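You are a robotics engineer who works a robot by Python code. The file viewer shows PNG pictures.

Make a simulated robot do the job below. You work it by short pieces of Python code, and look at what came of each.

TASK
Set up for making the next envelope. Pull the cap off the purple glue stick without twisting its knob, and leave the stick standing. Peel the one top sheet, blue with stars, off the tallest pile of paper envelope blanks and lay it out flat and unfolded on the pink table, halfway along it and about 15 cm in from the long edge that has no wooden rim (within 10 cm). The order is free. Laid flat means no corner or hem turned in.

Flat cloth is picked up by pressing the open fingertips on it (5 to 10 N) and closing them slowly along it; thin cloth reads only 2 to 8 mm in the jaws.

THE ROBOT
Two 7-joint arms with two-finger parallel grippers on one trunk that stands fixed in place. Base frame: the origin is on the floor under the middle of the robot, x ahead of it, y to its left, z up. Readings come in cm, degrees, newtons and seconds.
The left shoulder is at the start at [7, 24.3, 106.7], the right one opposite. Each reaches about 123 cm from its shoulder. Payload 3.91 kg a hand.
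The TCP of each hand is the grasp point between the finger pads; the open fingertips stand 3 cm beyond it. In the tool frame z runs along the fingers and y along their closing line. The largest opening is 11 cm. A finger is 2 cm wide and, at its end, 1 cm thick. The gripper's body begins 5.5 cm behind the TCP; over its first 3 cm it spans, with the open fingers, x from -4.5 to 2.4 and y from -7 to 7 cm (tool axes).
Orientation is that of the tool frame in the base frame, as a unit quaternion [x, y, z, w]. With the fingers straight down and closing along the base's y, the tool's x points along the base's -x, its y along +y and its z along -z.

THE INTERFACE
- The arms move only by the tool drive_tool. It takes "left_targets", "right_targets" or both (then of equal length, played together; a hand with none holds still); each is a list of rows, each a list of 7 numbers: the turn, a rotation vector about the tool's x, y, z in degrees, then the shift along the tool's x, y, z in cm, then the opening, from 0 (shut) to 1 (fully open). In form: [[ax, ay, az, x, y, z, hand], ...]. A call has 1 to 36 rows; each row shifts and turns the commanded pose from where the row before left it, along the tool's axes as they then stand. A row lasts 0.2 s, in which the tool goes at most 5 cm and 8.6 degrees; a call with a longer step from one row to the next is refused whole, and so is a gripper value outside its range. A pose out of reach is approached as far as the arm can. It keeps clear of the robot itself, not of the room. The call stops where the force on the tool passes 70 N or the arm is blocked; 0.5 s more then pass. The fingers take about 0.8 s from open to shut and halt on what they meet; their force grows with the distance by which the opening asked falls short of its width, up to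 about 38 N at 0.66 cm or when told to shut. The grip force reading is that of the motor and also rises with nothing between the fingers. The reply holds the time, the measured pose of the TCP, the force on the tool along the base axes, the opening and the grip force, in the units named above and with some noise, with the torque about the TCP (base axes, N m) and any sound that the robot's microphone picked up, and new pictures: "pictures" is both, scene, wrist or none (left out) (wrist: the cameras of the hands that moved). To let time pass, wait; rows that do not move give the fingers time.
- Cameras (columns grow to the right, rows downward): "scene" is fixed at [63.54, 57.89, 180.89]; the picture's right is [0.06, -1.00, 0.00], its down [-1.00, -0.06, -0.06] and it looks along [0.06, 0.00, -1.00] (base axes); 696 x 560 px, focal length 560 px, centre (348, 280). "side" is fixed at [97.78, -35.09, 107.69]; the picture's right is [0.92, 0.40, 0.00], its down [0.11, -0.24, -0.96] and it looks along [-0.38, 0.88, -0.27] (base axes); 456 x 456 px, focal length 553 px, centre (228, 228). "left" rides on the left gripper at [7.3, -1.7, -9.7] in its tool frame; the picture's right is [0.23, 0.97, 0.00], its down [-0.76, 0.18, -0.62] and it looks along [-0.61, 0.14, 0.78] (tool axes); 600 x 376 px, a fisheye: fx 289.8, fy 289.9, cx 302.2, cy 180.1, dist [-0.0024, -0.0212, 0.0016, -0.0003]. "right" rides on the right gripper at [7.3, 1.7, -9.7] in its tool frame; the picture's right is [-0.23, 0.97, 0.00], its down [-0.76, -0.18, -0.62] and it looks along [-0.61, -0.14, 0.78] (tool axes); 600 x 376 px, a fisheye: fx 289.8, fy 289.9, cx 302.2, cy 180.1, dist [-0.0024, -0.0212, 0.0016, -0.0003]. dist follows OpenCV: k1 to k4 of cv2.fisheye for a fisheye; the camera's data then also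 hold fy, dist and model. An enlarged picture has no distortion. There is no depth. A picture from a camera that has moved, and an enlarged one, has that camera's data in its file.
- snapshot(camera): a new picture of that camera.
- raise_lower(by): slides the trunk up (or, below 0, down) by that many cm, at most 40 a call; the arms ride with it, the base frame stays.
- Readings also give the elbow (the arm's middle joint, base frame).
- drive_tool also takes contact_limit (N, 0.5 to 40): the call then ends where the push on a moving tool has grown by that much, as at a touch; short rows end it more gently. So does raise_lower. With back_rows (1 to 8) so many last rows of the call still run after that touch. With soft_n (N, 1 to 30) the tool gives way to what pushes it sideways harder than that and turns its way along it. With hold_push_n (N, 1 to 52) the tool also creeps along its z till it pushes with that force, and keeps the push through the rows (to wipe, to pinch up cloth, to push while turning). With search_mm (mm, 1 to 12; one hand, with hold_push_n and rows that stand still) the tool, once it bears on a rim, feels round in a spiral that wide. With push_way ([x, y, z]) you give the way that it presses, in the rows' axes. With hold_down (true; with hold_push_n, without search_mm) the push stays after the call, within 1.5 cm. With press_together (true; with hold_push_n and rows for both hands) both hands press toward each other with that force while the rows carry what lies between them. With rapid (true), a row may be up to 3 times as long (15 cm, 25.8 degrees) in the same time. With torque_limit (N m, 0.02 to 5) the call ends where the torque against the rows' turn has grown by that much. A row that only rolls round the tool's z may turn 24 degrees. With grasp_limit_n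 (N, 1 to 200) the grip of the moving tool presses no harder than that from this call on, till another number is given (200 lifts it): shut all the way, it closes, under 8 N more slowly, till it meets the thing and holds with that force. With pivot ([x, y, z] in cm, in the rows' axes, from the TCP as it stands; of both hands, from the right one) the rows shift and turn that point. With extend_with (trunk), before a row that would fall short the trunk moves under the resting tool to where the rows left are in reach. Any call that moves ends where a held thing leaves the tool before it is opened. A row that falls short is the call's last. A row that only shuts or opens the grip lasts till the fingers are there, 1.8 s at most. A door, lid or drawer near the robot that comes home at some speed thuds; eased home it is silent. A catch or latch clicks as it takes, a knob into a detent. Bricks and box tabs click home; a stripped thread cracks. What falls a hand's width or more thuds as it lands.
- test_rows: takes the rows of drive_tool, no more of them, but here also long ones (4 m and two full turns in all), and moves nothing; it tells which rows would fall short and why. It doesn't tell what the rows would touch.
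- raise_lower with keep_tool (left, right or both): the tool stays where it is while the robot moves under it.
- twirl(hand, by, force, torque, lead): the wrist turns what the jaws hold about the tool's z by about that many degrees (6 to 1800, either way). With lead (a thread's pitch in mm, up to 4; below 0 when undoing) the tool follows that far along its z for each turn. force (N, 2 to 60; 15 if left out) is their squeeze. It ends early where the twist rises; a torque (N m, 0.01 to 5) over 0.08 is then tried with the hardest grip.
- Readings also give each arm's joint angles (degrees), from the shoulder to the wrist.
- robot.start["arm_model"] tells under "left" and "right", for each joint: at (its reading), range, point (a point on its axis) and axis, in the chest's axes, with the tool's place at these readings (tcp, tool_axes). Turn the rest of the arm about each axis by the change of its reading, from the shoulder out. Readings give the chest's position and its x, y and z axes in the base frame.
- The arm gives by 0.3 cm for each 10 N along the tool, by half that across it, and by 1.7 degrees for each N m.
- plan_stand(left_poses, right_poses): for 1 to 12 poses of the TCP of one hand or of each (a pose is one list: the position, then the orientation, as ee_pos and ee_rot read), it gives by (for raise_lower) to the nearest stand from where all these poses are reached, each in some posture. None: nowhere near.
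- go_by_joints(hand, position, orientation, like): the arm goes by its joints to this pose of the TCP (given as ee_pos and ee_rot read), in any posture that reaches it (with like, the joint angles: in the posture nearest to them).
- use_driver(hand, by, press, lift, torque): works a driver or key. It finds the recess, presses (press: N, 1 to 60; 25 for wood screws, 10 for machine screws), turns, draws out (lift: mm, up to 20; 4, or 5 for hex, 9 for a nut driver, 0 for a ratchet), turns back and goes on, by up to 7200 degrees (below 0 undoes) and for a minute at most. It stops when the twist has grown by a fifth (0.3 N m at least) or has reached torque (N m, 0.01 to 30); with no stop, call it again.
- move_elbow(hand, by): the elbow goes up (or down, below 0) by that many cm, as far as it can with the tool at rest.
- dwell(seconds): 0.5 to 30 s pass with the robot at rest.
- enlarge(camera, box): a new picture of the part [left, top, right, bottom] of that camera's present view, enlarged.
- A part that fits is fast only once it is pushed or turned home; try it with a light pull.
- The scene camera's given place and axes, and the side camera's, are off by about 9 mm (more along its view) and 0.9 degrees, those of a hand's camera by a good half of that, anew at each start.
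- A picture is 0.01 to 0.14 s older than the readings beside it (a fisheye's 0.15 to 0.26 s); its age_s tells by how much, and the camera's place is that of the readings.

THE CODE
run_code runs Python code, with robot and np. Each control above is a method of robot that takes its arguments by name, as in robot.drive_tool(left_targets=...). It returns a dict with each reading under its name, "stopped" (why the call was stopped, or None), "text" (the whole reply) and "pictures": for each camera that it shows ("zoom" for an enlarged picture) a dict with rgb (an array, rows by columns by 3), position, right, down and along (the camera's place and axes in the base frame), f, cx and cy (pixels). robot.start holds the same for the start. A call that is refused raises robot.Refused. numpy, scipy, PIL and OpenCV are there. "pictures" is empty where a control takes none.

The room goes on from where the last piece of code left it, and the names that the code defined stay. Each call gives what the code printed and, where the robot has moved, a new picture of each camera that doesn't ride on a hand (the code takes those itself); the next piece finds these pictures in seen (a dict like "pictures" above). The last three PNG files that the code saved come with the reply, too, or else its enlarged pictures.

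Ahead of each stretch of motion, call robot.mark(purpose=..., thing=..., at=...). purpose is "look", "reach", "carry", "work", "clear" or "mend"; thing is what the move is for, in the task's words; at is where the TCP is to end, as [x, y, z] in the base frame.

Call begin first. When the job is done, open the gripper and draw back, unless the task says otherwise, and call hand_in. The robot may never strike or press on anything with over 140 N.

Request:
begin()

```text
The code runs in /workdir/runs/start0.
time: 0.0
left_ee_pos: [60.41, 63.33, 106.71]
left_ee_rot: [-0.001, 1.0, 0.0, -0.001]
left_ft_force: [-0.1, -0.3, 0.1]
left_wrist_torque: [0.0, -0.01, 0.0]
left_width: 11.0
left_grip_force: 0.0
left_joint angles: [61.3, 82.4, -36.0, 107.0, 93.8, -115.1, 23.7]
left_elbow: [16.55, 77.71, 105.1]
right_ee_pos: [63.96, 5.53, 103.41]
right_ee_rot: [0.001, 1.0, -0.001, -0.001]
right_ft_force: [-0.1, -0.1, 0.4]
right_wrist_torque: [0.01, 0.01, 0.02]
right_width: 11.01
right_grip_force: 0.1
right_joint angles: [88.2, 22.6, -69.3, 110.8, -84.7, 109.1, -91.3]
right_elbow: [58.38, -41.78, 106.34]
trunk travel left (down, up): [-51.2, 42.8]
chest position: [0.88, 0.39, 106.64]
chest axes: [[1.0, 0.0004, -0.0083], [-0.0004, 1.0, -0.0041], [0.0083, 0.0041, 1.0]]
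at 0 s; pictures: scene, side
```

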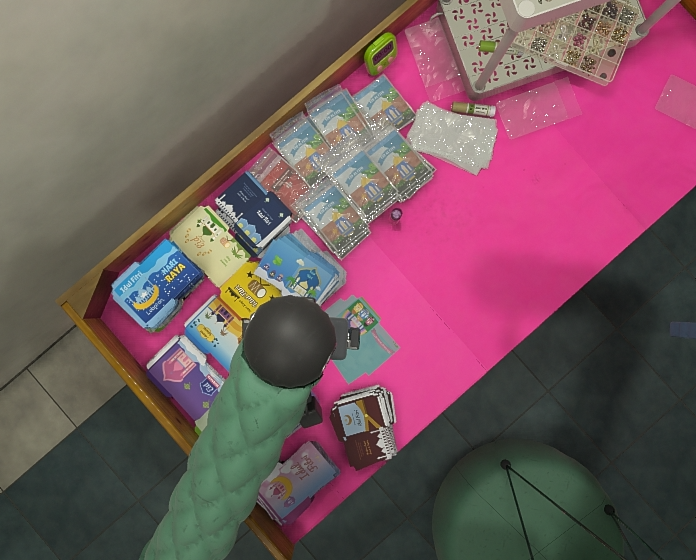

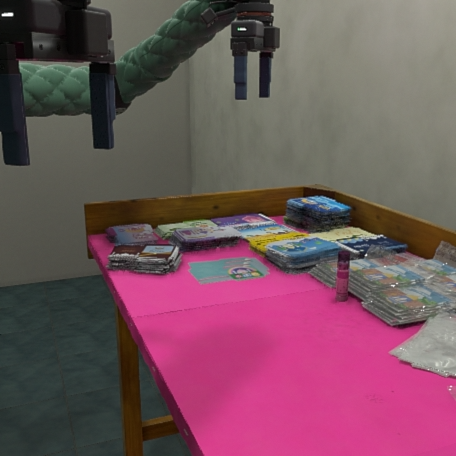

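```python
import numpy as np, cv2
from PIL import Image
print(robot.start.keys())
print(robot.start['arm_model'])
def save(p,name):
    Image.fromarray(p['rgb'] if isinstance(p,dict) else p).save(name)
r=robot.enlarge(camera='scene',box=[90,210,230,350]); save(r['pictures']['zoom'],'a.png'); print({k:v for k,v in r['pictures']['zoom'].items() if k!='rgb'}, r['pictures']['zoom']['rgb'].shape)
zs_pile=r['pictures']['zoom']
r=robot.enlarge(camera='side',box=[275,180,365,245]); save(r['pictures']['zoom'],'b.png'); zd_pile=r['pictures']['zoom']
r=robot.enlarge(camera='side',box=[305,238,381,314]); save(r['pictures']['zoom'],'c.png'); zd_glue=r['pictures']['zoom']
print(r['text'])
```

```text
dict_keys(['stopped', 'text', 'time', 'left_ee_pos', 'left_ee_rot', 'left_ft_force', 'left_wrist_torque', 'left_width', 'left_grip_force', 'left_joint angles', 'left_elbow', 'right_ee_pos', 'right_ee_rot', 'right_ft_force', 'right_wrist_torque', 'right_width', 'right_grip_force', 'right_joint angles', 'right_elbow', 'trunk travel left (down, up)', 'chest position', 'chest axes', 'pictures', 'arm_model'])
{'left': {'at': [61.3, 82.4, -36.05, 107.04, 93.76, -115.12, 23.71], 'range': [[-66.0, 170.0], [-23.0, 147.0], [-147.0, 147.0], [2.0, 144.0], [-164.0, 164.0], [-115.0, 115.0], [-172.0, 172.0]], 'point': [[6.12, 15.15, 0.19], [6.12, 23.81, 0.22], [8.01, 39.9, -0.73], [15.75, 77.14, -1.32], [30.28, 74.71, 5.88], [58.21, 62.26, 20.62], [58.29, 62.31, 15.12]], 'axis': [[0.0, -1.0, -0.0041], [0.4729, -0.0036, 0.8811], [-0.1165, -0.9915, 0.0585], [0.4279, -0.1033, -0.8979], [-0.8228, 0.3667, -0.4343], [-0.4013, -0.9158, -0.013], [-0.0152, -0.0075, 0.9999]], 'slides': [False, False, False, False, False, False, False], 'tcp': [58.49, 62.41, 1.63], 'tool_axes': [[-0.9999, -0.0007, -0.0152], [-0.0008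, 1.0, 0.0075], [0.0152, 0.0075, -0.9999]]}, 'right': {'at': [88.17, 22.65, -69.3, 110.84, -84.72, 109.1, -91.3], 'range': [[-66.0, 170.0], [-23.0, 147.0], [-147.0, 147.0], [2.0, 144.0], [-164.0, 164.0], [-115.0, 115.0], [-172.0, 172.0]], 'point': [[6.12, -16.02, 0.06], [6.12, -24.69, 0.02], [21.09, -30.93, -0.35], [57.38, -42.31, 0.05], [61.33, -27.45, 5.77], [61.87, 4.55, 17.1], [61.96, 4.58, 11.6]], 'axis': [[0.0, -1.0, -0.0041], [-0.0236, 0.0041, -0.9997], [0.9226, -0.385, -0.0234], [-0.114, -0.33, 0.9371], [0.0161, 0.9425, 0.3339], [-0.9996, 0.0226, -0.0154], [0.0156, 0.0068, -0.9999]], 'slides': [False, False, False, False, False, False, False], 'tcp': [62.17, 4.68, -1.9], 'tool_axes': [[-0.9999, -0.0002, -0.0156], [-0.0003, 1.0, 0.0068], [0.0156, 0.0068, -0.9999]]}}
{'position': array([ 63.54,  57.89, 180.89]), 'right': array([ 0.0645, -0.9979,  0.    ]), 'down': array([-0.9962, -0.0644, -0.0586]), 'along': array([ 0.0585,  0.0038, -0.9983]), 'f': 2237.9, 'cx': 1100.0, 'cy': 280.0, 'age_s': 0.074} (560, 696, 3)
6.00 times; it has an f, cx and cy of its own
at 0 s; pictures: a.png, b.png, c.png
```

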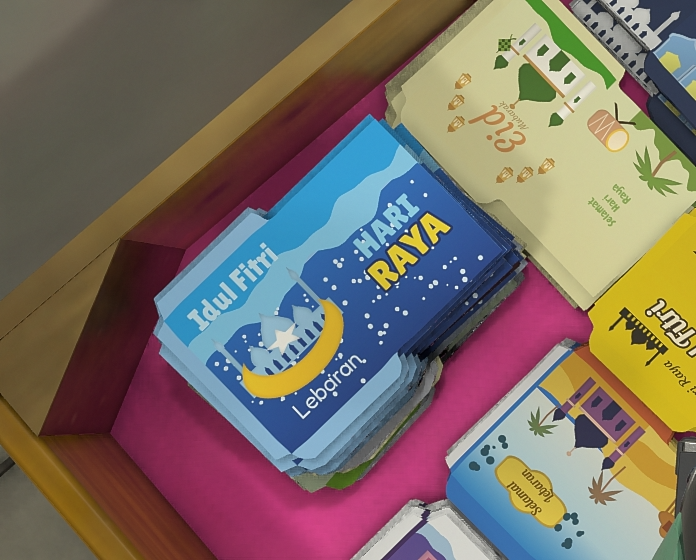

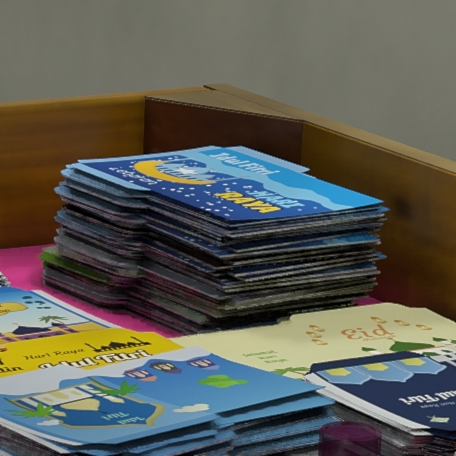

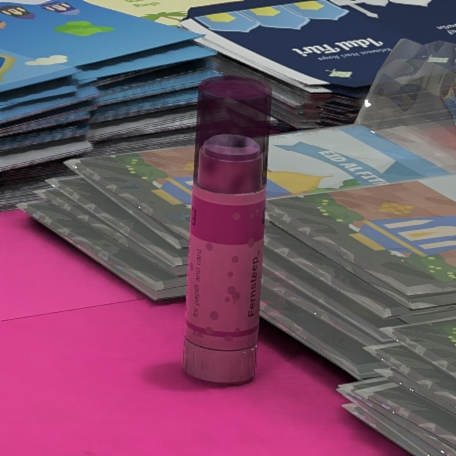

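```python
r=robot.enlarge(camera='scene',box=[350,175,444,250]); save(r['pictures']['zoom'],'a.png'); zs_glue=r['pictures']['zoom']
r=robot.snapshot(camera='left'); L0=r['pictures']['left']; save(L0,'b.png'); print({k:v for k,v in L0.items() if k!='rgb'})
r=robot.snapshot(camera='right'); R0=r['pictures']['right']; save(R0,'c.png'); print({k:v for k,v in R0.items() if k!='rgb'})
S0=robot.start['pictures']['scene']; D0=robot.start['pictures']['side']
for p in (S0,D0,zs_glue,zd_glue,zd_pile): print({k:v for k,v in p.items() if k!='rgb'})
```

```text
{'position': array([ 52.86,  61.49, 116.47]), 'right': array([-2.289e-01,  9.735e-01,  4.000e-04]), 'down': array([0.7618, 0.179 , 0.6226]), 'along': array([ 0.6061,  0.1429, -0.7825]), 'f': 289.8, 'cx': 302.2, 'cy': 180.1, 'fy': 289.9, 'dist': array([-0.0024, -0.0212,  0.0016, -0.0003]), 'model': 'fisheye', 'age_s': 0.218}
{'position': array([ 56.65,   7.21, 113.31]), 'right': array([ 0.2267,  0.974 , -0.0014]), 'down': array([ 0.7618, -0.1764,  0.6233]), 'along': array([ 0.6069, -0.1424, -0.7819]), 'f': 289.8, 'cx': 302.2, 'cy': 180.1, 'fy': 289.9, 'dist': array([-0.0024, -0.0212,  0.0016, -0.0003]), 'model': 'fisheye', 'age_s': 0.163}
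{'position': array([ 63.54,  57.89, 180.89]), 'right': array([ 0.0645, -0.9979,  0.    ]), 'down': array([-0.9962, -0.0644, -0.0586]), 'along': array([ 0.0585,  0.0038, -0.9983]), 'f': 559.5, 'cx': 348.0, 'cy': 280.0, 'age_s': 0.074}
{'position': array([ 97.78, -35.09, 107.69]), 'right': array([0.9174, 0.3979, 0.    ]), 'down': array([ 0.1058, -0.2438, -0.964 ]), 'along': array([-0.3836,  0.8844, -0.2658]), 'f': 552.6, 'cx': 228.0, 'cy': 228.0, 'age_s': 0.073}
{'position': array([ 63.54,  57.89, 180.89]), 'right': array([ 0.0645, -0.9979,  0.    ]), 'down': array([-0.9962, -0.0644, -0.0586]), 'along': array([ 0.0585,  0.0038, -0.9983]), 'f': 4142.4, 'cx': -14.8, 'cy': 779.8, 'age_s': 0.074}
{'position': array([ 97.78, -35.09, 107.69]), 'right': array([0.9174, 0.3979, 0.    ]), 'down': array([ 0.1058, -0.2438, -0.964 ]), 'along': array([-0.3836,  0.8844, -0.2658]), 'f': 3315.5, 'cx': -462.0, 'cy': -60.0, 'age_s': 0.073}
{'position': array([ 97.78, -35.09, 107.69]), 'right': array([0.9174, 0.3979, 0.    ]), 'down': array([ 0.1058, -0.2438, -0.964 ]), 'along': array([-0.3836,  0.8844, -0.2658]), 'f': 2799.7, 'cx': -238.1, 'cy': 306.5, 'age_s': 0.073}
at 0 s; pictures: a.png, b.png, c.png
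```

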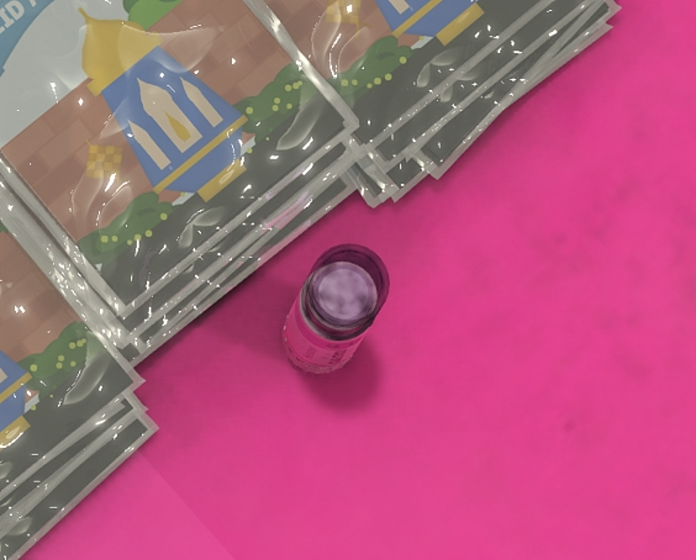

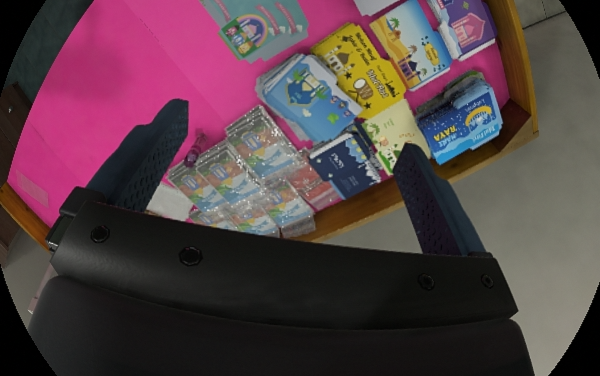

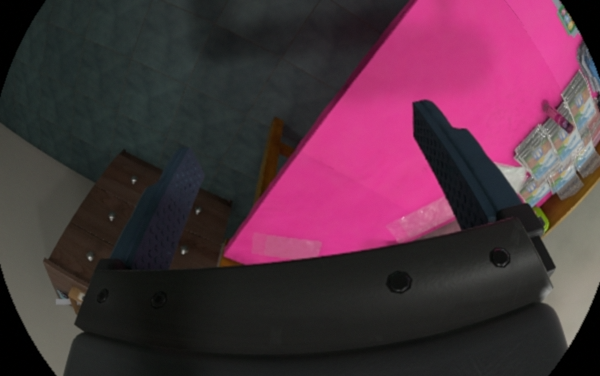

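```python
from scipy.spatial.transform import Rotation as Rot
from scipy.optimize import least_squares
np.set_printoptions(precision=2,suppress=True,linewidth=150)
def ray(p,uv):
    u,v=uv
    if p.get('model')=='fisheye':
        K=np.array([[p['f'],0,p['cx']],[0,p['fy'],p['cy']],[0,0,1.]])
        xd=(u-p['cx'])/p['f']; yd=(v-p['cy'])/p['fy']; td=np.hypot(xd,yd); k=p['dist']; t=td
        for _ in range(30): t=td/(1+k[0]*t**2+k[1]*t**4+k[2]*t**6+k[3]*t**8)
        c=np.array([np.sin(t)*xd/max(td,1e-9),np.sin(t)*yd/max(td,1e-9),np.cos(t)])
    else:
        c=np.array([(u-p['cx'])/p['f'],(v-p['cy'])/p['f'],1])
    d=c[0]*np.array(p['right'])+c[1]*np.array(p['down'])+c[2]*np.array(p['along'])
    return np.array(p['position'],float),d/np.linalg.norm(d)
def proj(p,X):
    d=np.array(X,float)-p['position']; c=np.array([d@p['right'],d@p['down'],d@p['along']])
    if p.get('model')=='fisheye':
        r=np.hypot(c[0],c[1]); t=np.arctan2(r,c[2]); k=p['dist']; td=t*(1+k[0]*t**2+k[1]*t**4+k[2]*t**6+k[3]*t**8)
        return np.array([p['cx']+p['f']*td*c[0]/r,p['cy']+p['fy']*td*c[1]/r])
    return np.array([p['cx']+p['f']*c[0]/c[2],p['cy']+p['f']*c[1]/c[2]])
def tri(*obs):
    A=np.zeros((3,3));b=np.zeros(3);rs=[ray(p,uv) for p,uv in obs]
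    for o,d in rs:
        M=np.eye(3)-np.outer(d,d);A+=M;b+=M@o
    X=np.linalg.solve(A,b)
    return X,[round(float(np.linalg.norm(np.cross(X-o,d))),2) for o,d in rs]
def onz(p,uv,z):
    o,d=ray(p,uv);return o+d*(z-o[2])/d[2]
print('glue top',tri((zs_glue,(351,281)),(zd_glue,(235,88))))
print('glue base',tri((zs_glue,(319,338)),(zd_glue,(219,371))))
print('pile c far right',tri((zs_pile,(372,115)),(zd_pile,(385,202))))
print('pile c near right',tri((zs_pile,(506,250)),(zd_pile,(231,223))))
print('pile c near left',tri((zs_pile,(297,463)),(zd_pile,(78,161))))
print('pile c far left',tri((zs_pile,(153,299)),(zd_pile,(245,146))))
print('seam at edge',tri((S0,(484,369)),(D0,(135,317))))
print('table corner near left',tri((S0,(293,543)),(D0,(88,236))))
print('teal',tri((S0,(349,383)),(D0,(188,265))),tri((S0,(399,347)),(D0,(201,284))))
r=robot.enlarge(camera='right',box=[190,190,340,290]); save(r['pictures']['zoom'],'a.png'); zr_c=r['pictures']['zoom']
r=robot.enlarge(camera='scene',box=[230,440,380,560]); save(r['pictures']['zoom'],'b.png'); zs_c=r['pictures']['zoom']
r=robot.enlarge(camera='scene',box=[496,0,696,200]); save(r['pictures']['zoom'],'c.png'); zs_c2=r['pictures']['zoom']
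```

```text
glue top (array([81.73, 50.01, 80.35]), [0.49, 0.49])
glue base (array([81.71, 50.13, 72.14]), [0.47, 0.47])
pile c far right (array([74.52, 92.23, 78.02]), [0.51, 0.51])
pile c near right (array([68.82, 85.6 , 77.91]), [0.38, 0.38])
pile c near left (array([58.68, 94.4 , 78.06]), [0.14, 0.14])
pile c far left (array([ 65.49, 101.59,  78.01]), [0.41, 0.41])
seam at edge (array([54.11, 30.8 , 72.06]), [0.37, 0.37])
table corner near left (array([18.97, 65.38, 71.63]), [0.27, 0.27])
teal (array([49.72, 56.68, 71.59]), [0.33, 0.33]) (array([57.21, 47.44, 72.02]), [0.42, 0.42])
at 0 s; pictures: a.png, b.png, c.png
```

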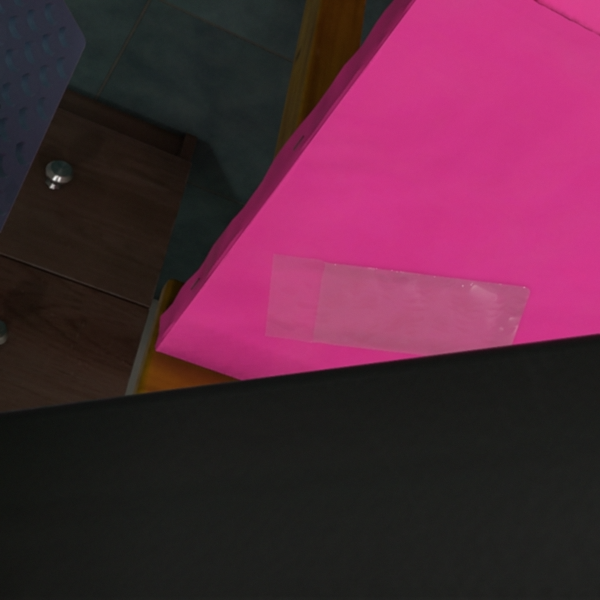

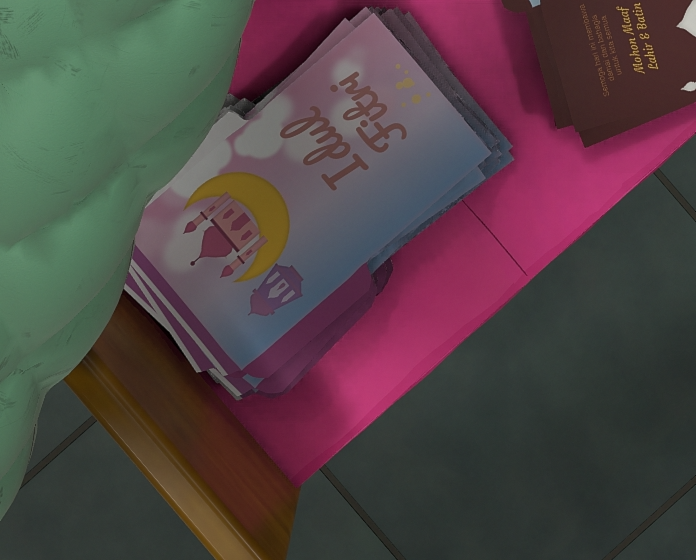

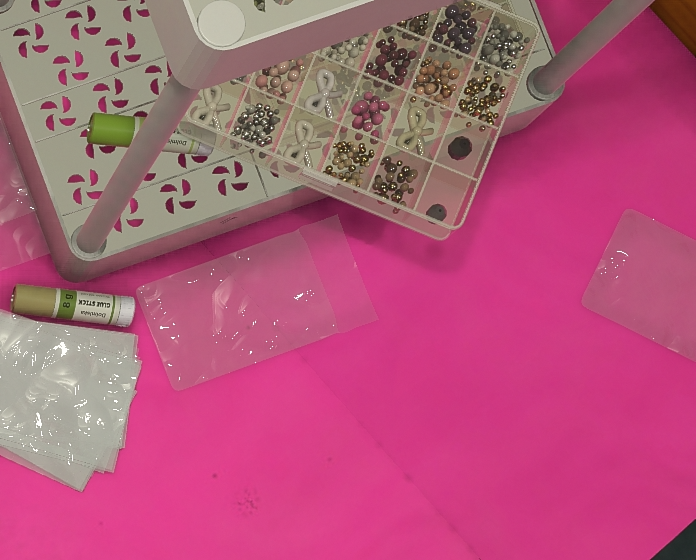

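```python
ZT=72.0
A=onz(zs_c,(300,485),ZT); B=onz(zs_c2,(696,520),ZT); C=onz(zr_c,(160,350),ZT); E=onz(zs_c2,(670,30),ZT)
print(A,B,C,E, onz(zs_c2,(650,8),ZT),onz(zs_c2,(696,56),ZT))
u=(B-A)/np.linalg.norm(B-A); v=np.array([-u[1],u[0],0]); print(u,v,np.degrees(np.arctan2(u[1],u[0])))
def tuv(X): return np.array([(X-A)@u,(X-A)@v,X[2]])
print(tuv(C),tuv(E))
for n,X in dict(glue=[81.72,50.05,72],p1=[74.52,92.23,78],p2=[68.82,85.6,78],p3=[58.68,94.4,78],p4=[65.49,101.59,78]).items(): print(n,tuv(np.array(X)))
for n,uv in dict(farR=(372,115),nearR=(506,250),notchN=(404,352),flapN1=(398,380),flapN2=(300,462),leftN=(280,455),leftN2=(265,447),leftF=(160,322),flapF=(153,299),flapF2=(246,208),notchF=(270,212)).items():
    X=onz(zs_pile,uv,78);print(n,X,tuv(X))
print('rim corner',tri((zs_pile,(122,239)),(zd_pile,(303,122))),tri((zs_pile,(40,435)),(zd_pile,(145,97))))
for uv,z in [((122,239),80.7),((40,435),80.7),((186,248),72),((110,432),72),((470,8),72),((360,85),72),((215,555),72),((165,560),80.7),((400,20),80.7)]:
    X=onz(zs_pile,uv,z);print(uv,X,tuv(X))
Lt=(tuv(C)[0]+tuv(E)[0])/2
T=A+u*Lt/2+v*15; print('target',T,proj(S0,T))
r=robot.enlarge(camera='side',box=[280,188,320,228]); save(r['pictures']['zoom'],'a.png'); print(r['text'])
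r=robot.enlarge(camera='side',box=[315,190,360,235]); save(r['pictures']['zoom'],'b.png')
r=robot.enlarge(camera='left',box=[405,60,515,170]); save(r['pictures']['zoom'],'c.png'); zl_pile=r['pictures']['zoom']
```

```text
[19.23 65.17 72.  ] [92.9  -8.88 72.  ] [107.74 -24.19  72.  ] [128.31  -6.02  72.  ] [129.85  -4.54  72.  ] [126.51  -7.93  72.  ]
[ 0.71 -0.71  0.  ] [0.71 0.71 0.  ] -45.14682376346106
[125.77  -0.28  72.  ] [127.4   27.12  72.  ]
glue [54.79 33.64 72.  ]
p1 [19.81 58.28 78.  ]
p2 [20.49 49.56 78.  ]
p3 [ 7.1  48.58 78.  ]
p4 [ 6.8  58.48 78.  ]
farR [75.03 92.38 78.  ] [20.06 58.74 78.  ]
nearR [69.19 85.69 78.  ] [20.68 49.89 78.  ]
notchN [64.2  89.99 78.  ] [14.11 49.39 78.  ]
flapN1 [62.9  90.16 78.  ] [13.08 48.58 78.  ]
flapN2 [58.87 94.33 78.  ] [ 7.28 48.67 78.  ]
leftN [59.12 95.28 78.  ] [ 6.79 49.51 78.  ]
leftN2 [59.45 95.99 78.  ] [ 6.51 50.25 78.  ]
leftF [ 64.85 101.31  78.  ] [ 6.55 57.83 78.  ]
flapF [ 65.88 101.73  78.  ] [ 6.99 58.85 78.  ]
flapF2 [70.35 97.82 78.  ] [12.9  59.26 78.  ]
notchF [70.24 96.7  78.  ] [13.62 58.39 78.  ]
rim corner (array([ 68.11, 102.72,  79.25]), [0.4, 0.4]) (array([ 59.04, 105.62,  79.27]), [0.36, 0.36])
(122, 239) [ 68.42 102.2   80.7 ] [ 8.43 60.99 80.7 ]
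(40, 435) [ 59.44 105.07  80.7 ] [ 0.07 56.64 80.7 ]
(186, 248) [ 68.61 102.9   72.  ] [ 8.07 61.61 72.  ]
(110, 432) [ 59.44 105.79  72.  ] [-0.44 57.16 72.  ]
(470, 8) [81.27 90.03 72.  ] [26.13 61.52 72.  ]
(360, 85) [77.13 95.1  72.  ] [19.62 62.16 72.  ]
(215, 555) [ 53.86 100.18  72.  ] [-0.4  49.24 72.  ]
(165, 560) [54.27 99.   80.7 ] [ 0.72 48.7  80.7 ]
(400, 20) [79.11 90.57 80.7 ] [24.22 60.36 80.7 ]
target [74.51 30.88 72.  ] [489.68 265.63]
11.40 times; it has an f, cx and cy of its own
at 0 s; pictures: a.png, b.png, c.png
```

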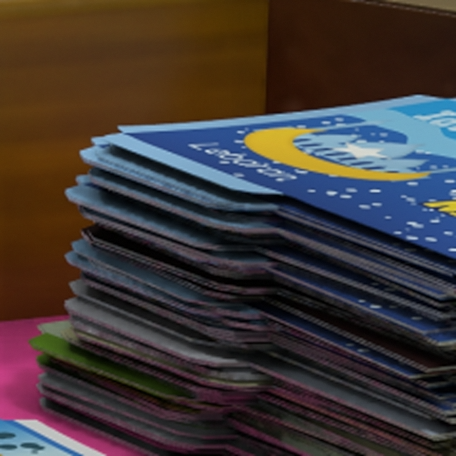

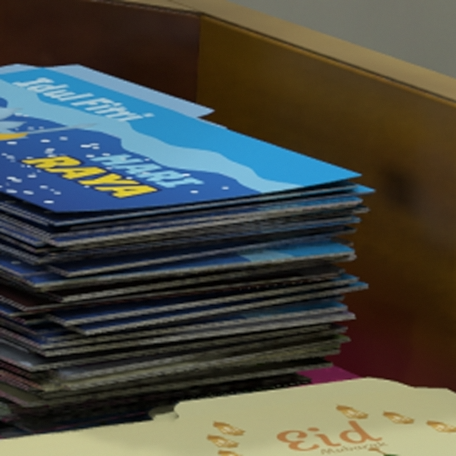

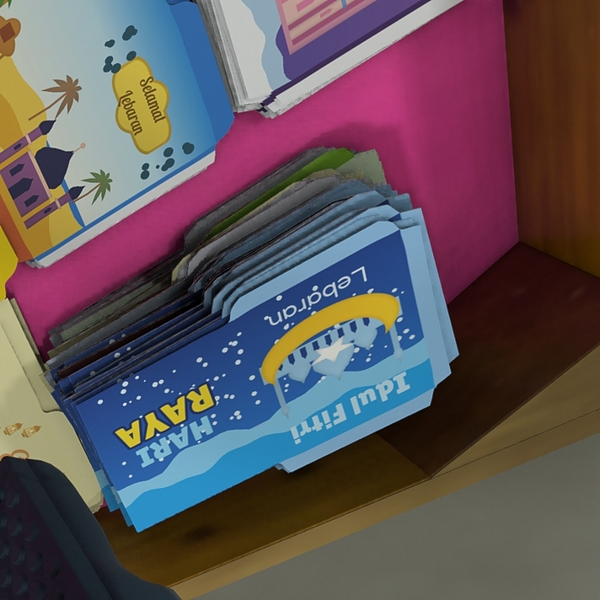

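```python
r=robot.enlarge(camera='side',box=[195,0,305,110]); save(r['pictures']['zoom'],'a.png'); zd_lh=r['pictures']['zoom']
r=robot.enlarge(camera='side',box=[0,40,130,170]); save(r['pictures']['zoom'],'b.png'); zd_rh=r['pictures']['zoom']
r=robot.enlarge(camera='scene',box=[230,290,410,435]); save(r['pictures']['zoom'],'c.png'); zs_lh=r['pictures']['zoom']
st=robot.start
def pose(rd,h): return np.array(rd[h+'_ee_pos'],float),Rot.from_quat(rd[h+'_ee_rot']).as_matrix()
for h,z in (('left',zd_lh),('right',zd_rh)):
    p,R=pose(st,h)
    for sy in(-1,1):
        for y in (5.5,6.5):
            for x in(-1,1): print(h,x,sy*y,proj(z,p+R@np.array([x,sy*y,3])))
```

```text
left -1 -5.5 [221.94 411.04]
left 1 -5.5 [178.33 410.18]
left -1 -6.5 [213.31 411.93]
left 1 -6.5 [169.37 411.06]
left -1 5.5 [307.53 402.17]
left 1 5.5 [267.25 401.46]
left -1 6.5 [314.54 401.45]
left 1 6.5 [274.55 400.74]
right -1 -5.5 [112.89 445.71]
right 1 -5.5 [ 47.64 440.21]
right -1 -6.5 [ 81.97 451.96]
right 1 -6.5 [ 15.97 446.25]
right -1 5.5 [387.78 390.13]
right 1 5.5 [330.07 386.34]
right -1 6.5 [408.05 386.03]
right 1 6.5 [350.97 382.36]
at 0 s; pictures: a.png, b.png, c.png
```

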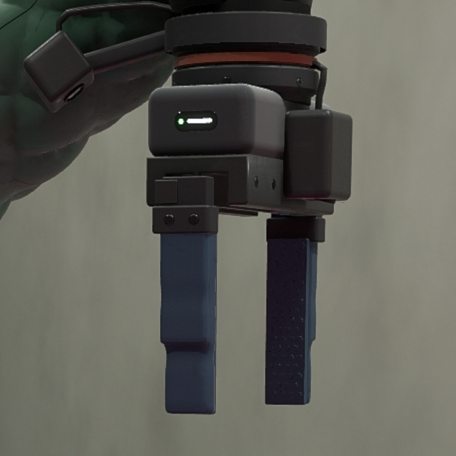

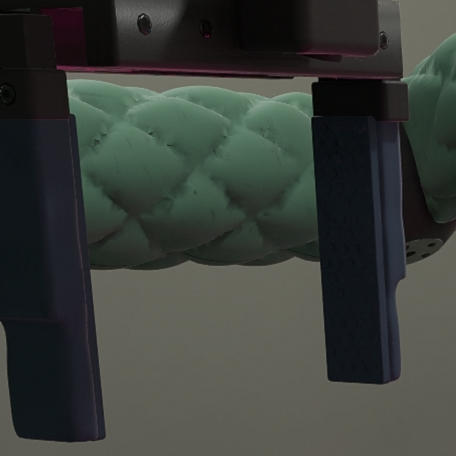

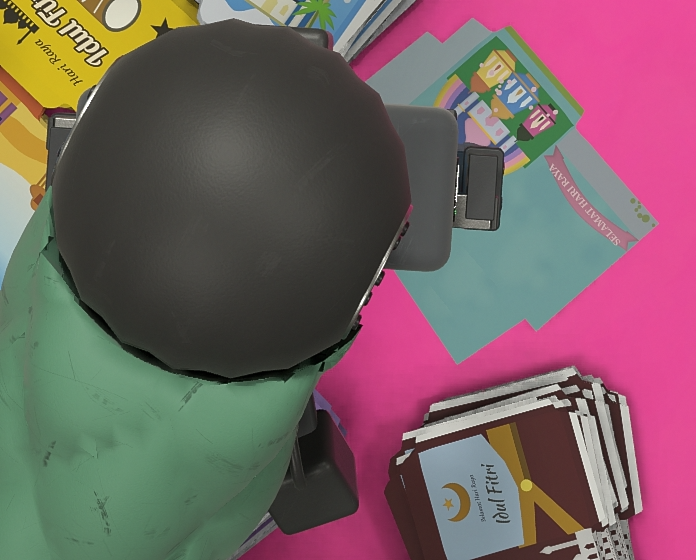

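```python
def enl(cam,box,name=None):
    z=robot.enlarge(camera=cam,box=[int(b) for b in box])['pictures']['zoom']
    if name: save(z,name)
    return z
zl_f1=enl('left',[140,80,240,180]); zl_f2=enl('left',[360,110,460,210]); zr_f1=enl('right',[140,120,240,220]); zr_f2=enl('right',[385,75,485,175])
save(np.hstack([zl_f1['rgb'],zl_f2['rgb']]),'a.png'); save(np.hstack([zr_f1['rgb'],zr_f2['rgb']]),'b.png')
zl_t=enl('left',[200,0,320,120]); zr_g=enl('right',[500,60,600,160])
save(np.hstack([zl_t['rgb'],zr_g['rgb']]),'c.png')
for h,zz in (('left',(zl_f1,zl_f2)),('right',(zr_f1,zr_f2))):
    p,R=pose(st,h)
    for sy,z in zip((-1,1),zz):
        for x in(-1,1): print(h,x,sy*5.5,proj(z,p+R@np.array([x,sy*5.5,3])))
for z in (zl_f1,zr_g): print(proj(z,[81.72,50.05,80.35]),proj(z,[81.72,50.05,72]))
```

```text
left -1 -5.5 [384.81 383.79]
left 1 -5.5 [384.35 213.18]
left -1 5.5 [167.97 403.16]
left 1 5.5 [248.3  257.24]
right -1 -5.5 [460.32 318.  ]
right 1 -5.5 [380.78 169.72]
right -1 5.5 [111.6  385.77]
right 1 5.5 [113.33 227.25]
[350.54 497.93] [420.66 369.22]
[371.39 549.08] [309.04 524.34]
at 0 s; pictures: a.png, b.png, c.png
```

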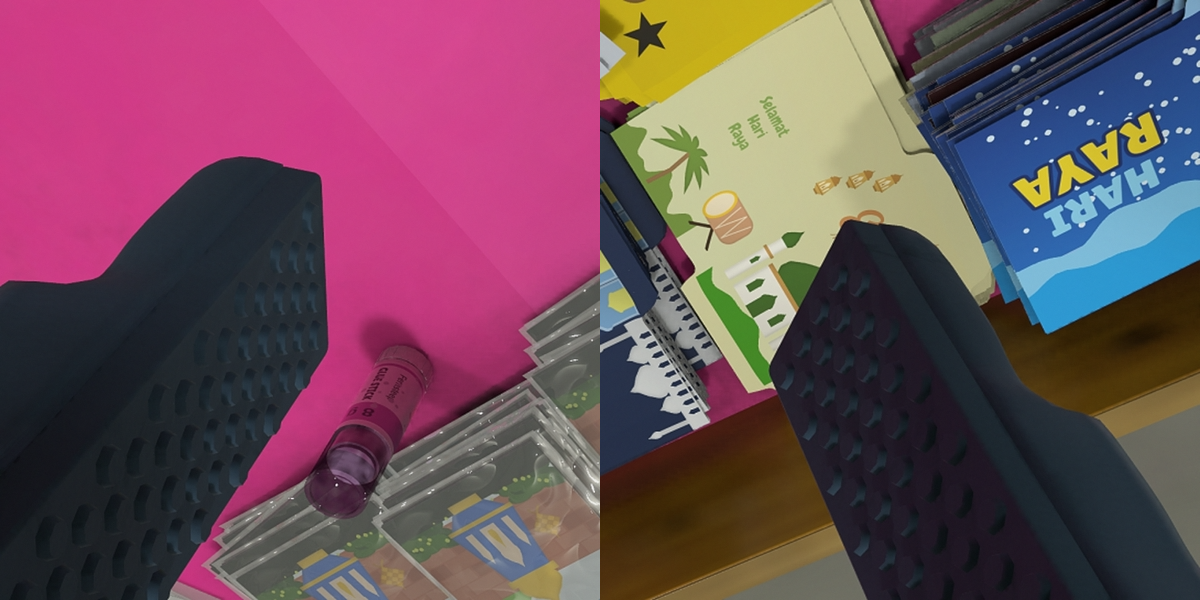

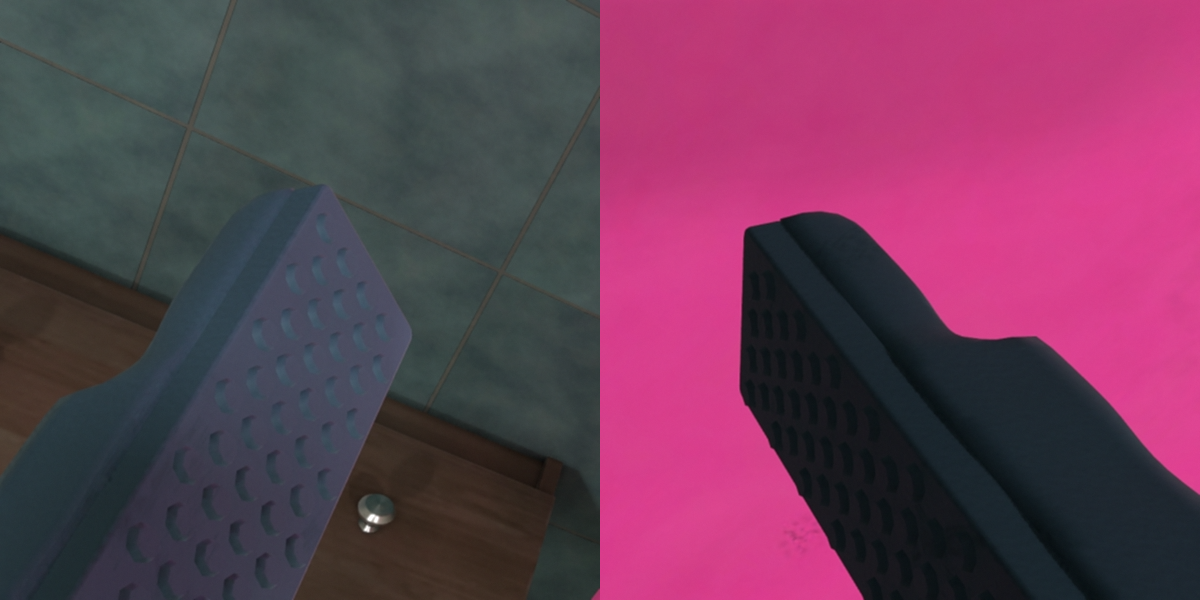

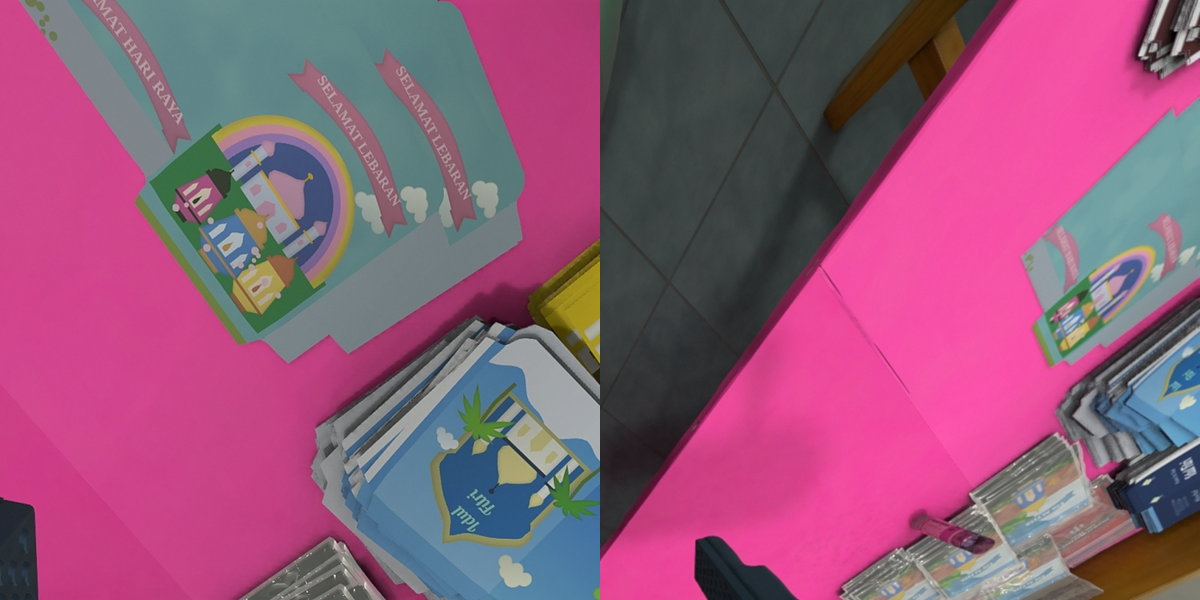

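```python
CAL={c:np.zeros(6) for c in('scene','side','left','right')}
def cor(p,c,cal=None):
    x=(cal or CAL)[c]; M=np.array([p['right'],p['down'],p['along']]).T
    M2=M@Rot.from_rotvec(np.radians(x[:3])).as_matrix()
    q=dict(p); q['position']=np.array(p['position'])+M@x[3:]; q['right'],q['down'],q['along']=M2.T
    return q
def tp(rd,h,l): p,R=pose(rd,h); return p+R@np.array(l,float)
known=[('side',zd_lh,(265,403),tp(st,'left',[1,5.5,3])),('side',zd_lh,(306,404.5),tp(st,'left',[-1,5.5,3])),('side',zd_lh,(216,412),tp(st,'left',[-1,-5.5,3])),('side',zd_lh,(164,413),tp(st,'left',[1,-6.5,3])),
('side',zd_rh,(327,381),tp(st,'right',[1,5.5,3])),('side',zd_rh,(384,384),tp(st,'right',[-1,5.5,3])),('side',zd_rh,(106,438),tp(st,'right',[-1,-5.5,3])),
('left',zl_f1,(328,354),tp(st,'left',[-1,-5.5,3])),('left',zl_f1,(321,174),tp(st,'left',[1,-5.5,3])),('left',zl_f2,(168,371),tp(st,'left',[-1,5.5,3])),('left',zl_f2,(244,221),tp(st,'left',[1,5.5,3])),
('right',zr_f1,(413,333),tp(st,'right',[-1,-5.5,3])),('right',zr_f1,(328,183),tp(st,'right',[1,-5.5,3])),('right',zr_f2,(139,391),tp(st,'right',[-1,5.5,3])),('right',zr_f2,(145,228),tp(st,'right',[1,5.5,3]))]
feats={'gtop':[('scene',zs_glue,(351,281)),('side',zd_glue,(235,88)),('left',zl_f1,(336,488)),('right',zr_g,(384,545))],
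'gbase':[('scene',zs_glue,(319,338)),('side',zd_glue,(219,371)),('left',zl_f1,(406,369)),('right',zr_g,(321,522))],
'pfr':[('scene',zs_pile,(372,115)),('side',zd_pile,(385,202)),('left',zl_f2,(446,334)),('left',zl_pile,(137,532))],
'pnr':[('scene',zs_pile,(506,250)),('side',zd_pile,(231,223)),('left',zl_f2,(352,142)),('left',zl_pile,(75,406))],
'star':[('scene',zs_pile,(284,342)),('side',zd_pile,(186,172)),('left',zl_pile,(332,353))],
'flap':[('scene',zs_pile,(246,208)),('side',zd_pile,(309,169)),('left',zl_pile,(290,472))],
't1':[('scene',zs_lh,(473,17)),('left',zl_t,(289,363))],'t2':[('scene',zs_lh,(430,32)),('left',zl_t,(348,353))],'t3':[('scene',zs_lh,(584,110)),('left',zl_t,(135,199))],
't4':[('scene',zs_lh,(658,225)),('right',zr_g,(420,256)),('side',D0,(201,284))],'t5':[('scene',zs_lh,(458,364)),('right',zr_g,(572,108))],
'seam':[('scene',S0,(484,369)),('side',D0,(135,317)),('right',zr_g,(220,265))],
'rim':[('scene',zs_pile,(122,239)),('side',zd_pile,(303,122)),('left',zl_pile,(431,477))],'rimb':[('scene',zs_pile,(110,432)),('left',zl_pile,(520,241))]}
flat=['gbase','t1','t2','t3','t4','t5','seam','rimb']
def BA(extra=None):
    global CAL,PT
    names=list(feats);cams=list(CAL)
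    x0=np.concatenate([np.zeros(24),[72]]+[tri(*[(p,uv) for c,p,uv in feats[n]])[0] for n in names])
    def res(x):
        cal={c:x[6*i:6*i+6] for i,c in enumerate(cams)};o=[]
        for c in cams:
            k=1 if c in('scene','side') else .6
            o+=list(cal[c][:3]/(.55*k))+list(cal[c][3:]/(np.array([.5,.5,.8])*k))
        for c,p,uv,X in known:
            d=np.linalg.norm(X-p['position']); s=np.hypot(1.5,p['f']*(.1 if c in('side','scene') else .05)/d)
            o+=list((proj(cor(p,c,cal),X)-uv)/s)
        P={}
        for i,n in enumerate(names):
            X=x[25+3*i:28+3*i];P[n]=X
            for c,p,uv in feats[n]:
                s=1.5 if c in('side','scene') else np.hypot(1.5,p['f']*.002)
                o+=list((proj(cor(p,c,cal),X)-uv)/s)
            if n in flat:o.append((X[2]-x[24])/.1)
        o+=list((P['gtop']-P['gbase'])[:2]/.03)
        if extra:o+=extra(P,x[24])
        return np.array(o)
    s=least_squares(res,x0)
    CAL={c:s.x[6*i:6*i+6] for i,c in enumerate(cams)};PT={n:s.x[25+3*i:28+3*i] for i,n in enumerate(names)}
    sd=np.sqrt(np.diag(np.linalg.inv(s.jac.T@s.jac)))
    print('cost',s.cost,len(s.fun),'max',np.abs(s.fun).max(),'table',s.x[24],sd[24])
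    for c in CAL:print(c,CAL[c])
    for i,n in enumerate(names):print(n,PT[n],sd[25+3*i:28+3*i])
BA()
```

```text
cost 236.8236881534126 146 max 8.03665827836312 table 71.9478329297253 0.13446992331849653
scene [-0.06  0.04  0.18 -0.09  0.65  2.66]
side [ 0.34  0.05  0.13 -0.04  0.38  0.57]
left [0.41 0.03 0.97 0.26 0.33 0.83]
right [ 1.77  0.35  0.43 -0.01  0.19  1.12]
gtop [81.08 50.3  80.29] [0.12 0.12 0.11]
gbase [81.08 50.33 72.13] [0.12 0.12 0.13]
pfr [74.15 91.27 78.39] [0.11 0.21 0.14]
pnr [68.53 84.91 78.31] [0.11 0.18 0.14]
star [63.88 94.44 78.32] [0.12 0.23 0.15]
flap [69.56 96.47 78.51] [0.12 0.24 0.15]
t1 [66.52 57.23 71.97] [0.12 0.13 0.16]
t2 [65.66 59.33 71.97] [0.12 0.13 0.17]
t3 [62.24 51.45 71.97] [0.12 0.13 0.16]
t4 [56.52 47.93 72.45] [0.12 0.13 0.15]
t5 [49.96 56.62 71.14] [0.13 0.15 0.16]
seam [52.86 31.59 71.92] [0.14 0.15 0.16]
rim [ 67.9  101.43  79.78] [0.12 0.26 0.15]
rimb [ 59.03 104.67  72.01] [0.15 0.27 0.16]
at 0 s; pictures: none, as the robot has not moved
```

```python
def resid():
    for c,p,uv,X in known: print('known',c,uv,proj(cor(p,c),X)-uv)
    for n in feats: print(n,[(c,np.round(proj(cor(p,c),PT[n])-uv,1).tolist()) for c,p,uv in feats[n]])
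resid()
for p in (zl_f1,zl_f2,zr_g,zs_lh): print({k:v for k,v in p.items() if k!='rgb'})
zs_t=enl('scene',[320,290,436,390],'a.png'); zd_t=enl('side',[180,225,280,325],'b.png'); zr_t=enl('right',[540,0,600,60],'c.png')
```

```text
known side (265, 403) [0.49 1.38]
known side (306, 404.5) [-0.07  0.44]
known side (216, 412) [4.17 0.9 ]
known side (164, 413) [3.36 0.02]
known side (327, 381) [-2.24  1.96]
known side (384, 384) [-1.    2.42]
known side (106, 438) [-1.87  1.75]
known left (328, 354) [-2.92  5.58]
known left (321, 174) [-4.38  0.26]
known left (168, 371) [-0.95  3.45]
known left (244, 221) [ 4.99 -4.86]
known right (413, 333) [ 5.5  11.81]
known right (328, 183) [2.15 0.8 ]
known right (139, 391) [-0.25 -3.12]
known right (145, 228) [ -3.96 -13.34]
gtop [('scene', [-1.8, 0.9]), ('side', [0.1, -1.0]), ('left', [2.3, 1.4]), ('right', [-3.4, 1.4])]
gbase [('scene', [1.2, 0.1]), ('side', [0.5, -0.3]), ('left', [2.8, -5.9]), ('right', [-5.9, 1.8])]
pfr [('scene', [0.4, 0.9]), ('side', [0.3, 0.5]), ('left', [0.5, 1.4]), ('left', [0.8, 1.4])]
pnr [('scene', [-1.3, -0.6]), ('side', [-0.9, -0.2]), ('left', [-1.7, 0.9]), ('left', [-1.5, -1.3])]
star [('scene', [-0.4, -2.1]), ('side', [-1.4, -0.3]), ('left', [-0.2, -2.1])]
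flap [('scene', [1.3, 2.2]), ('side', [2.2, 0.5]), ('left', [2.9, 2.3])]
t1 [('scene', [0.7, -0.8]), ('left', [2.1, -1.9])]
t2 [('scene', [0.0, -1.1]), ('left', [0.5, -2.5])]
t3 [('scene', [2.0, 0.4]), ('left', [4.2, 0.6])]
t4 [('scene', [-6.0, 7.5]), ('right', [-8.0, 7.8]), ('side', [-0.2, -2.0])]
t5 [('scene', [7.5, -10.0]), ('right', [7.7, -6.2])]
seam [('scene', [-0.1, 5.8]), ('side', [-2.3, -0.4]), ('right', [2.0, 3.5])]
rim [('scene', [-0.9, -0.7]), ('side', [-1.6, 0.0]), ('left', [-2.1, 0.9])]
rimb [('scene', [-1.8, 1.1]), ('left', [-5.0, -0.6])]
{'position': array([ 52.86,  61.49, 116.47]), 'right': array([-0.23,  0.97,  0.  ]), 'down': array([0.76, 0.18, 0.62]), 'along': array([ 0.61,  0.14, -0.78]), 'f': 1352.3, 'cx': 894.8, 'cy': 576.1, 'age_s': 0.218}
{'position': array([ 52.86,  61.49, 116.47]), 'right': array([-0.23,  0.97,  0.  ]), 'down': array([0.76, 0.18, 0.62]), 'along': array([ 0.61,  0.14, -0.78]), 'f': 1428.2, 'cx': -289.3, 'cy': 414.7, 'age_s': 0.218}
{'position': array([ 56.65,   7.21, 113.31]), 'right': array([ 0.23,  0.97, -0.  ]), 'down': array([ 0.76, -0.18,  0.62]), 'along': array([ 0.61, -0.14, -0.78]), 'f': 291.1, 'cx': -24.6, 'cy': 624.2, 'age_s': 0.163}
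{'position': array([ 63.54,  57.89, 180.89]), 'right': array([ 0.06, -1.  ,  0.  ]), 'down': array([-1.  , -0.06, -0.06]), 'along': array([ 0.06,  0.  , -1.  ]), 'f': 2160.7, 'cx': 456.1, 'cy': -38.6, 'age_s': 0.074}
at 0 s; pictures: a.png, b.png, c.png
```

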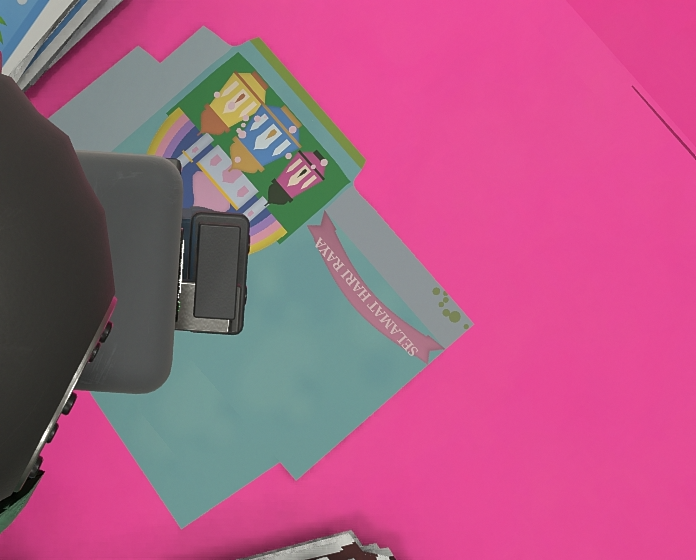

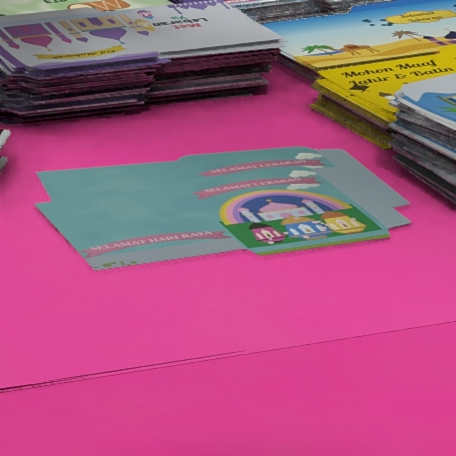

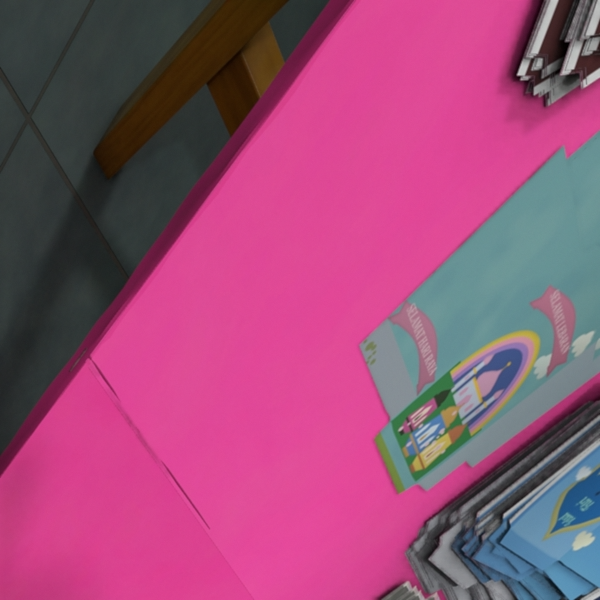

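```python
feats['t1']=[('scene',zs_t,(204,25)),('left',zl_t,(289,363)),('side',zd_t,(413,222)),('right',zr_t,(427,491))]
feats['t2']=[('scene',zs_t,(138,46)),('left',zl_t,(348,353)),('side',zd_t,(411,204)),('right',zr_t,(473,467))]
feats['t3']=[('scene',zs_t,(366,160)),('left',zl_t,(135,199)),('side',zd_t,(258,256)),('right',zr_t,(373,439))]
feats['t4']=[('scene',zs_t,(475,325)),('side',zd_t,(95,271)),('right',zr_t,(359,342))]
feats['t5']=[('scene',zs_t,(297,480)),('side',zd_t,(35,204)),('right',zr_t,(563,146))]
feats['t6']=[('scene',zs_t,(182,528)),('side',zd_t,(37,172))]
feats['seam']=[('scene',zs_t,(632,86)),('right',zr_t,(209,528)),('side',zd_t,(245,351))]
flat.append('t6')
BA();resid()
```

```text
cost 35.303682756135544 165 max 2.2319887163620056 table 71.95720063954694 0.11222810754462248
scene [-0.17  0.38 -0.03 -0.45  0.2   1.34]
side [ 0.12 -0.14 -0.08  0.43  0.32 -0.52]
left [ 0.19 -0.08  0.73  0.29  0.3   0.69]
right [-0.41 -0.19 -0.16  0.18 -0.35  1.07]
gtop [81.57 50.01 80.14] [0.11 0.11 0.1 ]
gbase [81.57 50.02 71.97] [0.11 0.12 0.12]
pfr [74.37 91.54 78.08] [0.11 0.21 0.14]
pnr [68.71 85.09 77.99] [0.1  0.18 0.13]
star [63.97 94.74 77.95] [0.12 0.22 0.15]
flap [69.71 96.8  78.16] [0.11 0.23 0.15]
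t1 [66.7  57.03 72.02] [0.1  0.12 0.12]
t2 [65.84 59.23 71.99] [0.1  0.13 0.12]
t3 [62.39 51.13 71.93] [0.1  0.11 0.11]
t4 [57.04 47.11 71.92] [0.1  0.12 0.12]
t5 [51.42 52.87 71.99] [0.1  0.13 0.12]
seam [65.55 42.18 71.89] [0.1  0.11 0.11]
rim [ 68.01 101.83  79.42] [0.12 0.25 0.15]
rimb [ 59.04 104.81  71.96] [0.15 0.26 0.15]
t6 [49.55 56.66 71.95] [0.11 0.13 0.13]
known side (265, 403) [-1.15 -0.34]
known side (306, 404.5) [-2.15 -1.12]
known side (216, 412) [ 1.73 -0.3 ]
known side (164, 413) [ 1.44 -1.33]
known side (327, 381) [-1.83  0.75]
known side (384, 384) [-1.89  1.44]
known side (106, 438) [2.29 0.25]
known left (328, 354) [3.03 2.7 ]
known left (321, 174) [ 2.39 -0.38]
known left (168, 371) [-4.95  2.67]
known left (244, 221) [ 0.61 -3.74]
known right (413, 333) [3.58 4.08]
known right (328, 183) [-1.23 -3.17]
known right (139, 391) [-0.5   3.19]
known right (145, 228) [-1.54 -5.28]
gtop [('scene', [-1.2, 1.0]), ('side', [0.3, 0.4]), ('left', [-1.4, 3.2]), ('right', [0.6, 1.5])]
gbase [('scene', [0.7, -1.1]), ('side', [-0.3, -0.2]), ('left', [-0.6, -4.1]), ('right', [-0.9, -0.6])]
pfr [('scene', [0.7, 1.1]), ('side', [0.6, 0.5]), ('left', [0.9, 1.4]), ('left', [1.1, 1.4])]
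pnr [('scene', [-1.2, -0.7]), ('side', [-1.0, -0.1]), ('left', [-1.5, 1.0]), ('left', [-1.4, -1.2])]
star [('scene', [-0.1, -2.4]), ('side', [-1.4, -0.2]), ('left', [0.7, -2.3])]
flap [('scene', [1.6, 2.3]), ('side', [2.4, 0.5]), ('left', [3.6, 2.2])]
t1 [('scene', [-0.4, -0.6]), ('left', [-0.4, -1.3]), ('side', [-0.2, 0.4]), ('right', [-0.2, -0.3])]
t2 [('scene', [-0.1, -0.6]), ('left', [0.8, -1.5]), ('side', [-0.2, -0.4]), ('right', [-0.8, -0.4])]
t3 [('scene', [1.0, 0.9]), ('left', [-0.3, -0.7]), ('side', [2.5, 0.3]), ('right', [0.7, -1.3])]
t4 [('scene', [-0.3, 0.2]), ('side', [-0.9, -0.5]), ('right', [0.3, 1.8])]
t5 [('scene', [-0.4, -0.1]), ('side', [-0.2, -0.2]), ('right', [-0.6, -0.2])]
seam [('scene', [0.6, 0.1]), ('right', [1.3, 0.1]), ('side', [0.2, -0.0])]
rim [('scene', [-0.5, -0.6]), ('side', [-1.2, 0.1]), ('left', [-1.0, 0.7])]
rimb [('scene', [-0.3, 0.5]), ('left', [-1.0, 0.6])]
t6 [('scene', [0.0, 0.0]), ('side', [0.0, -0.0])]
at 0 s; pictures: none, as the robot has not moved
```

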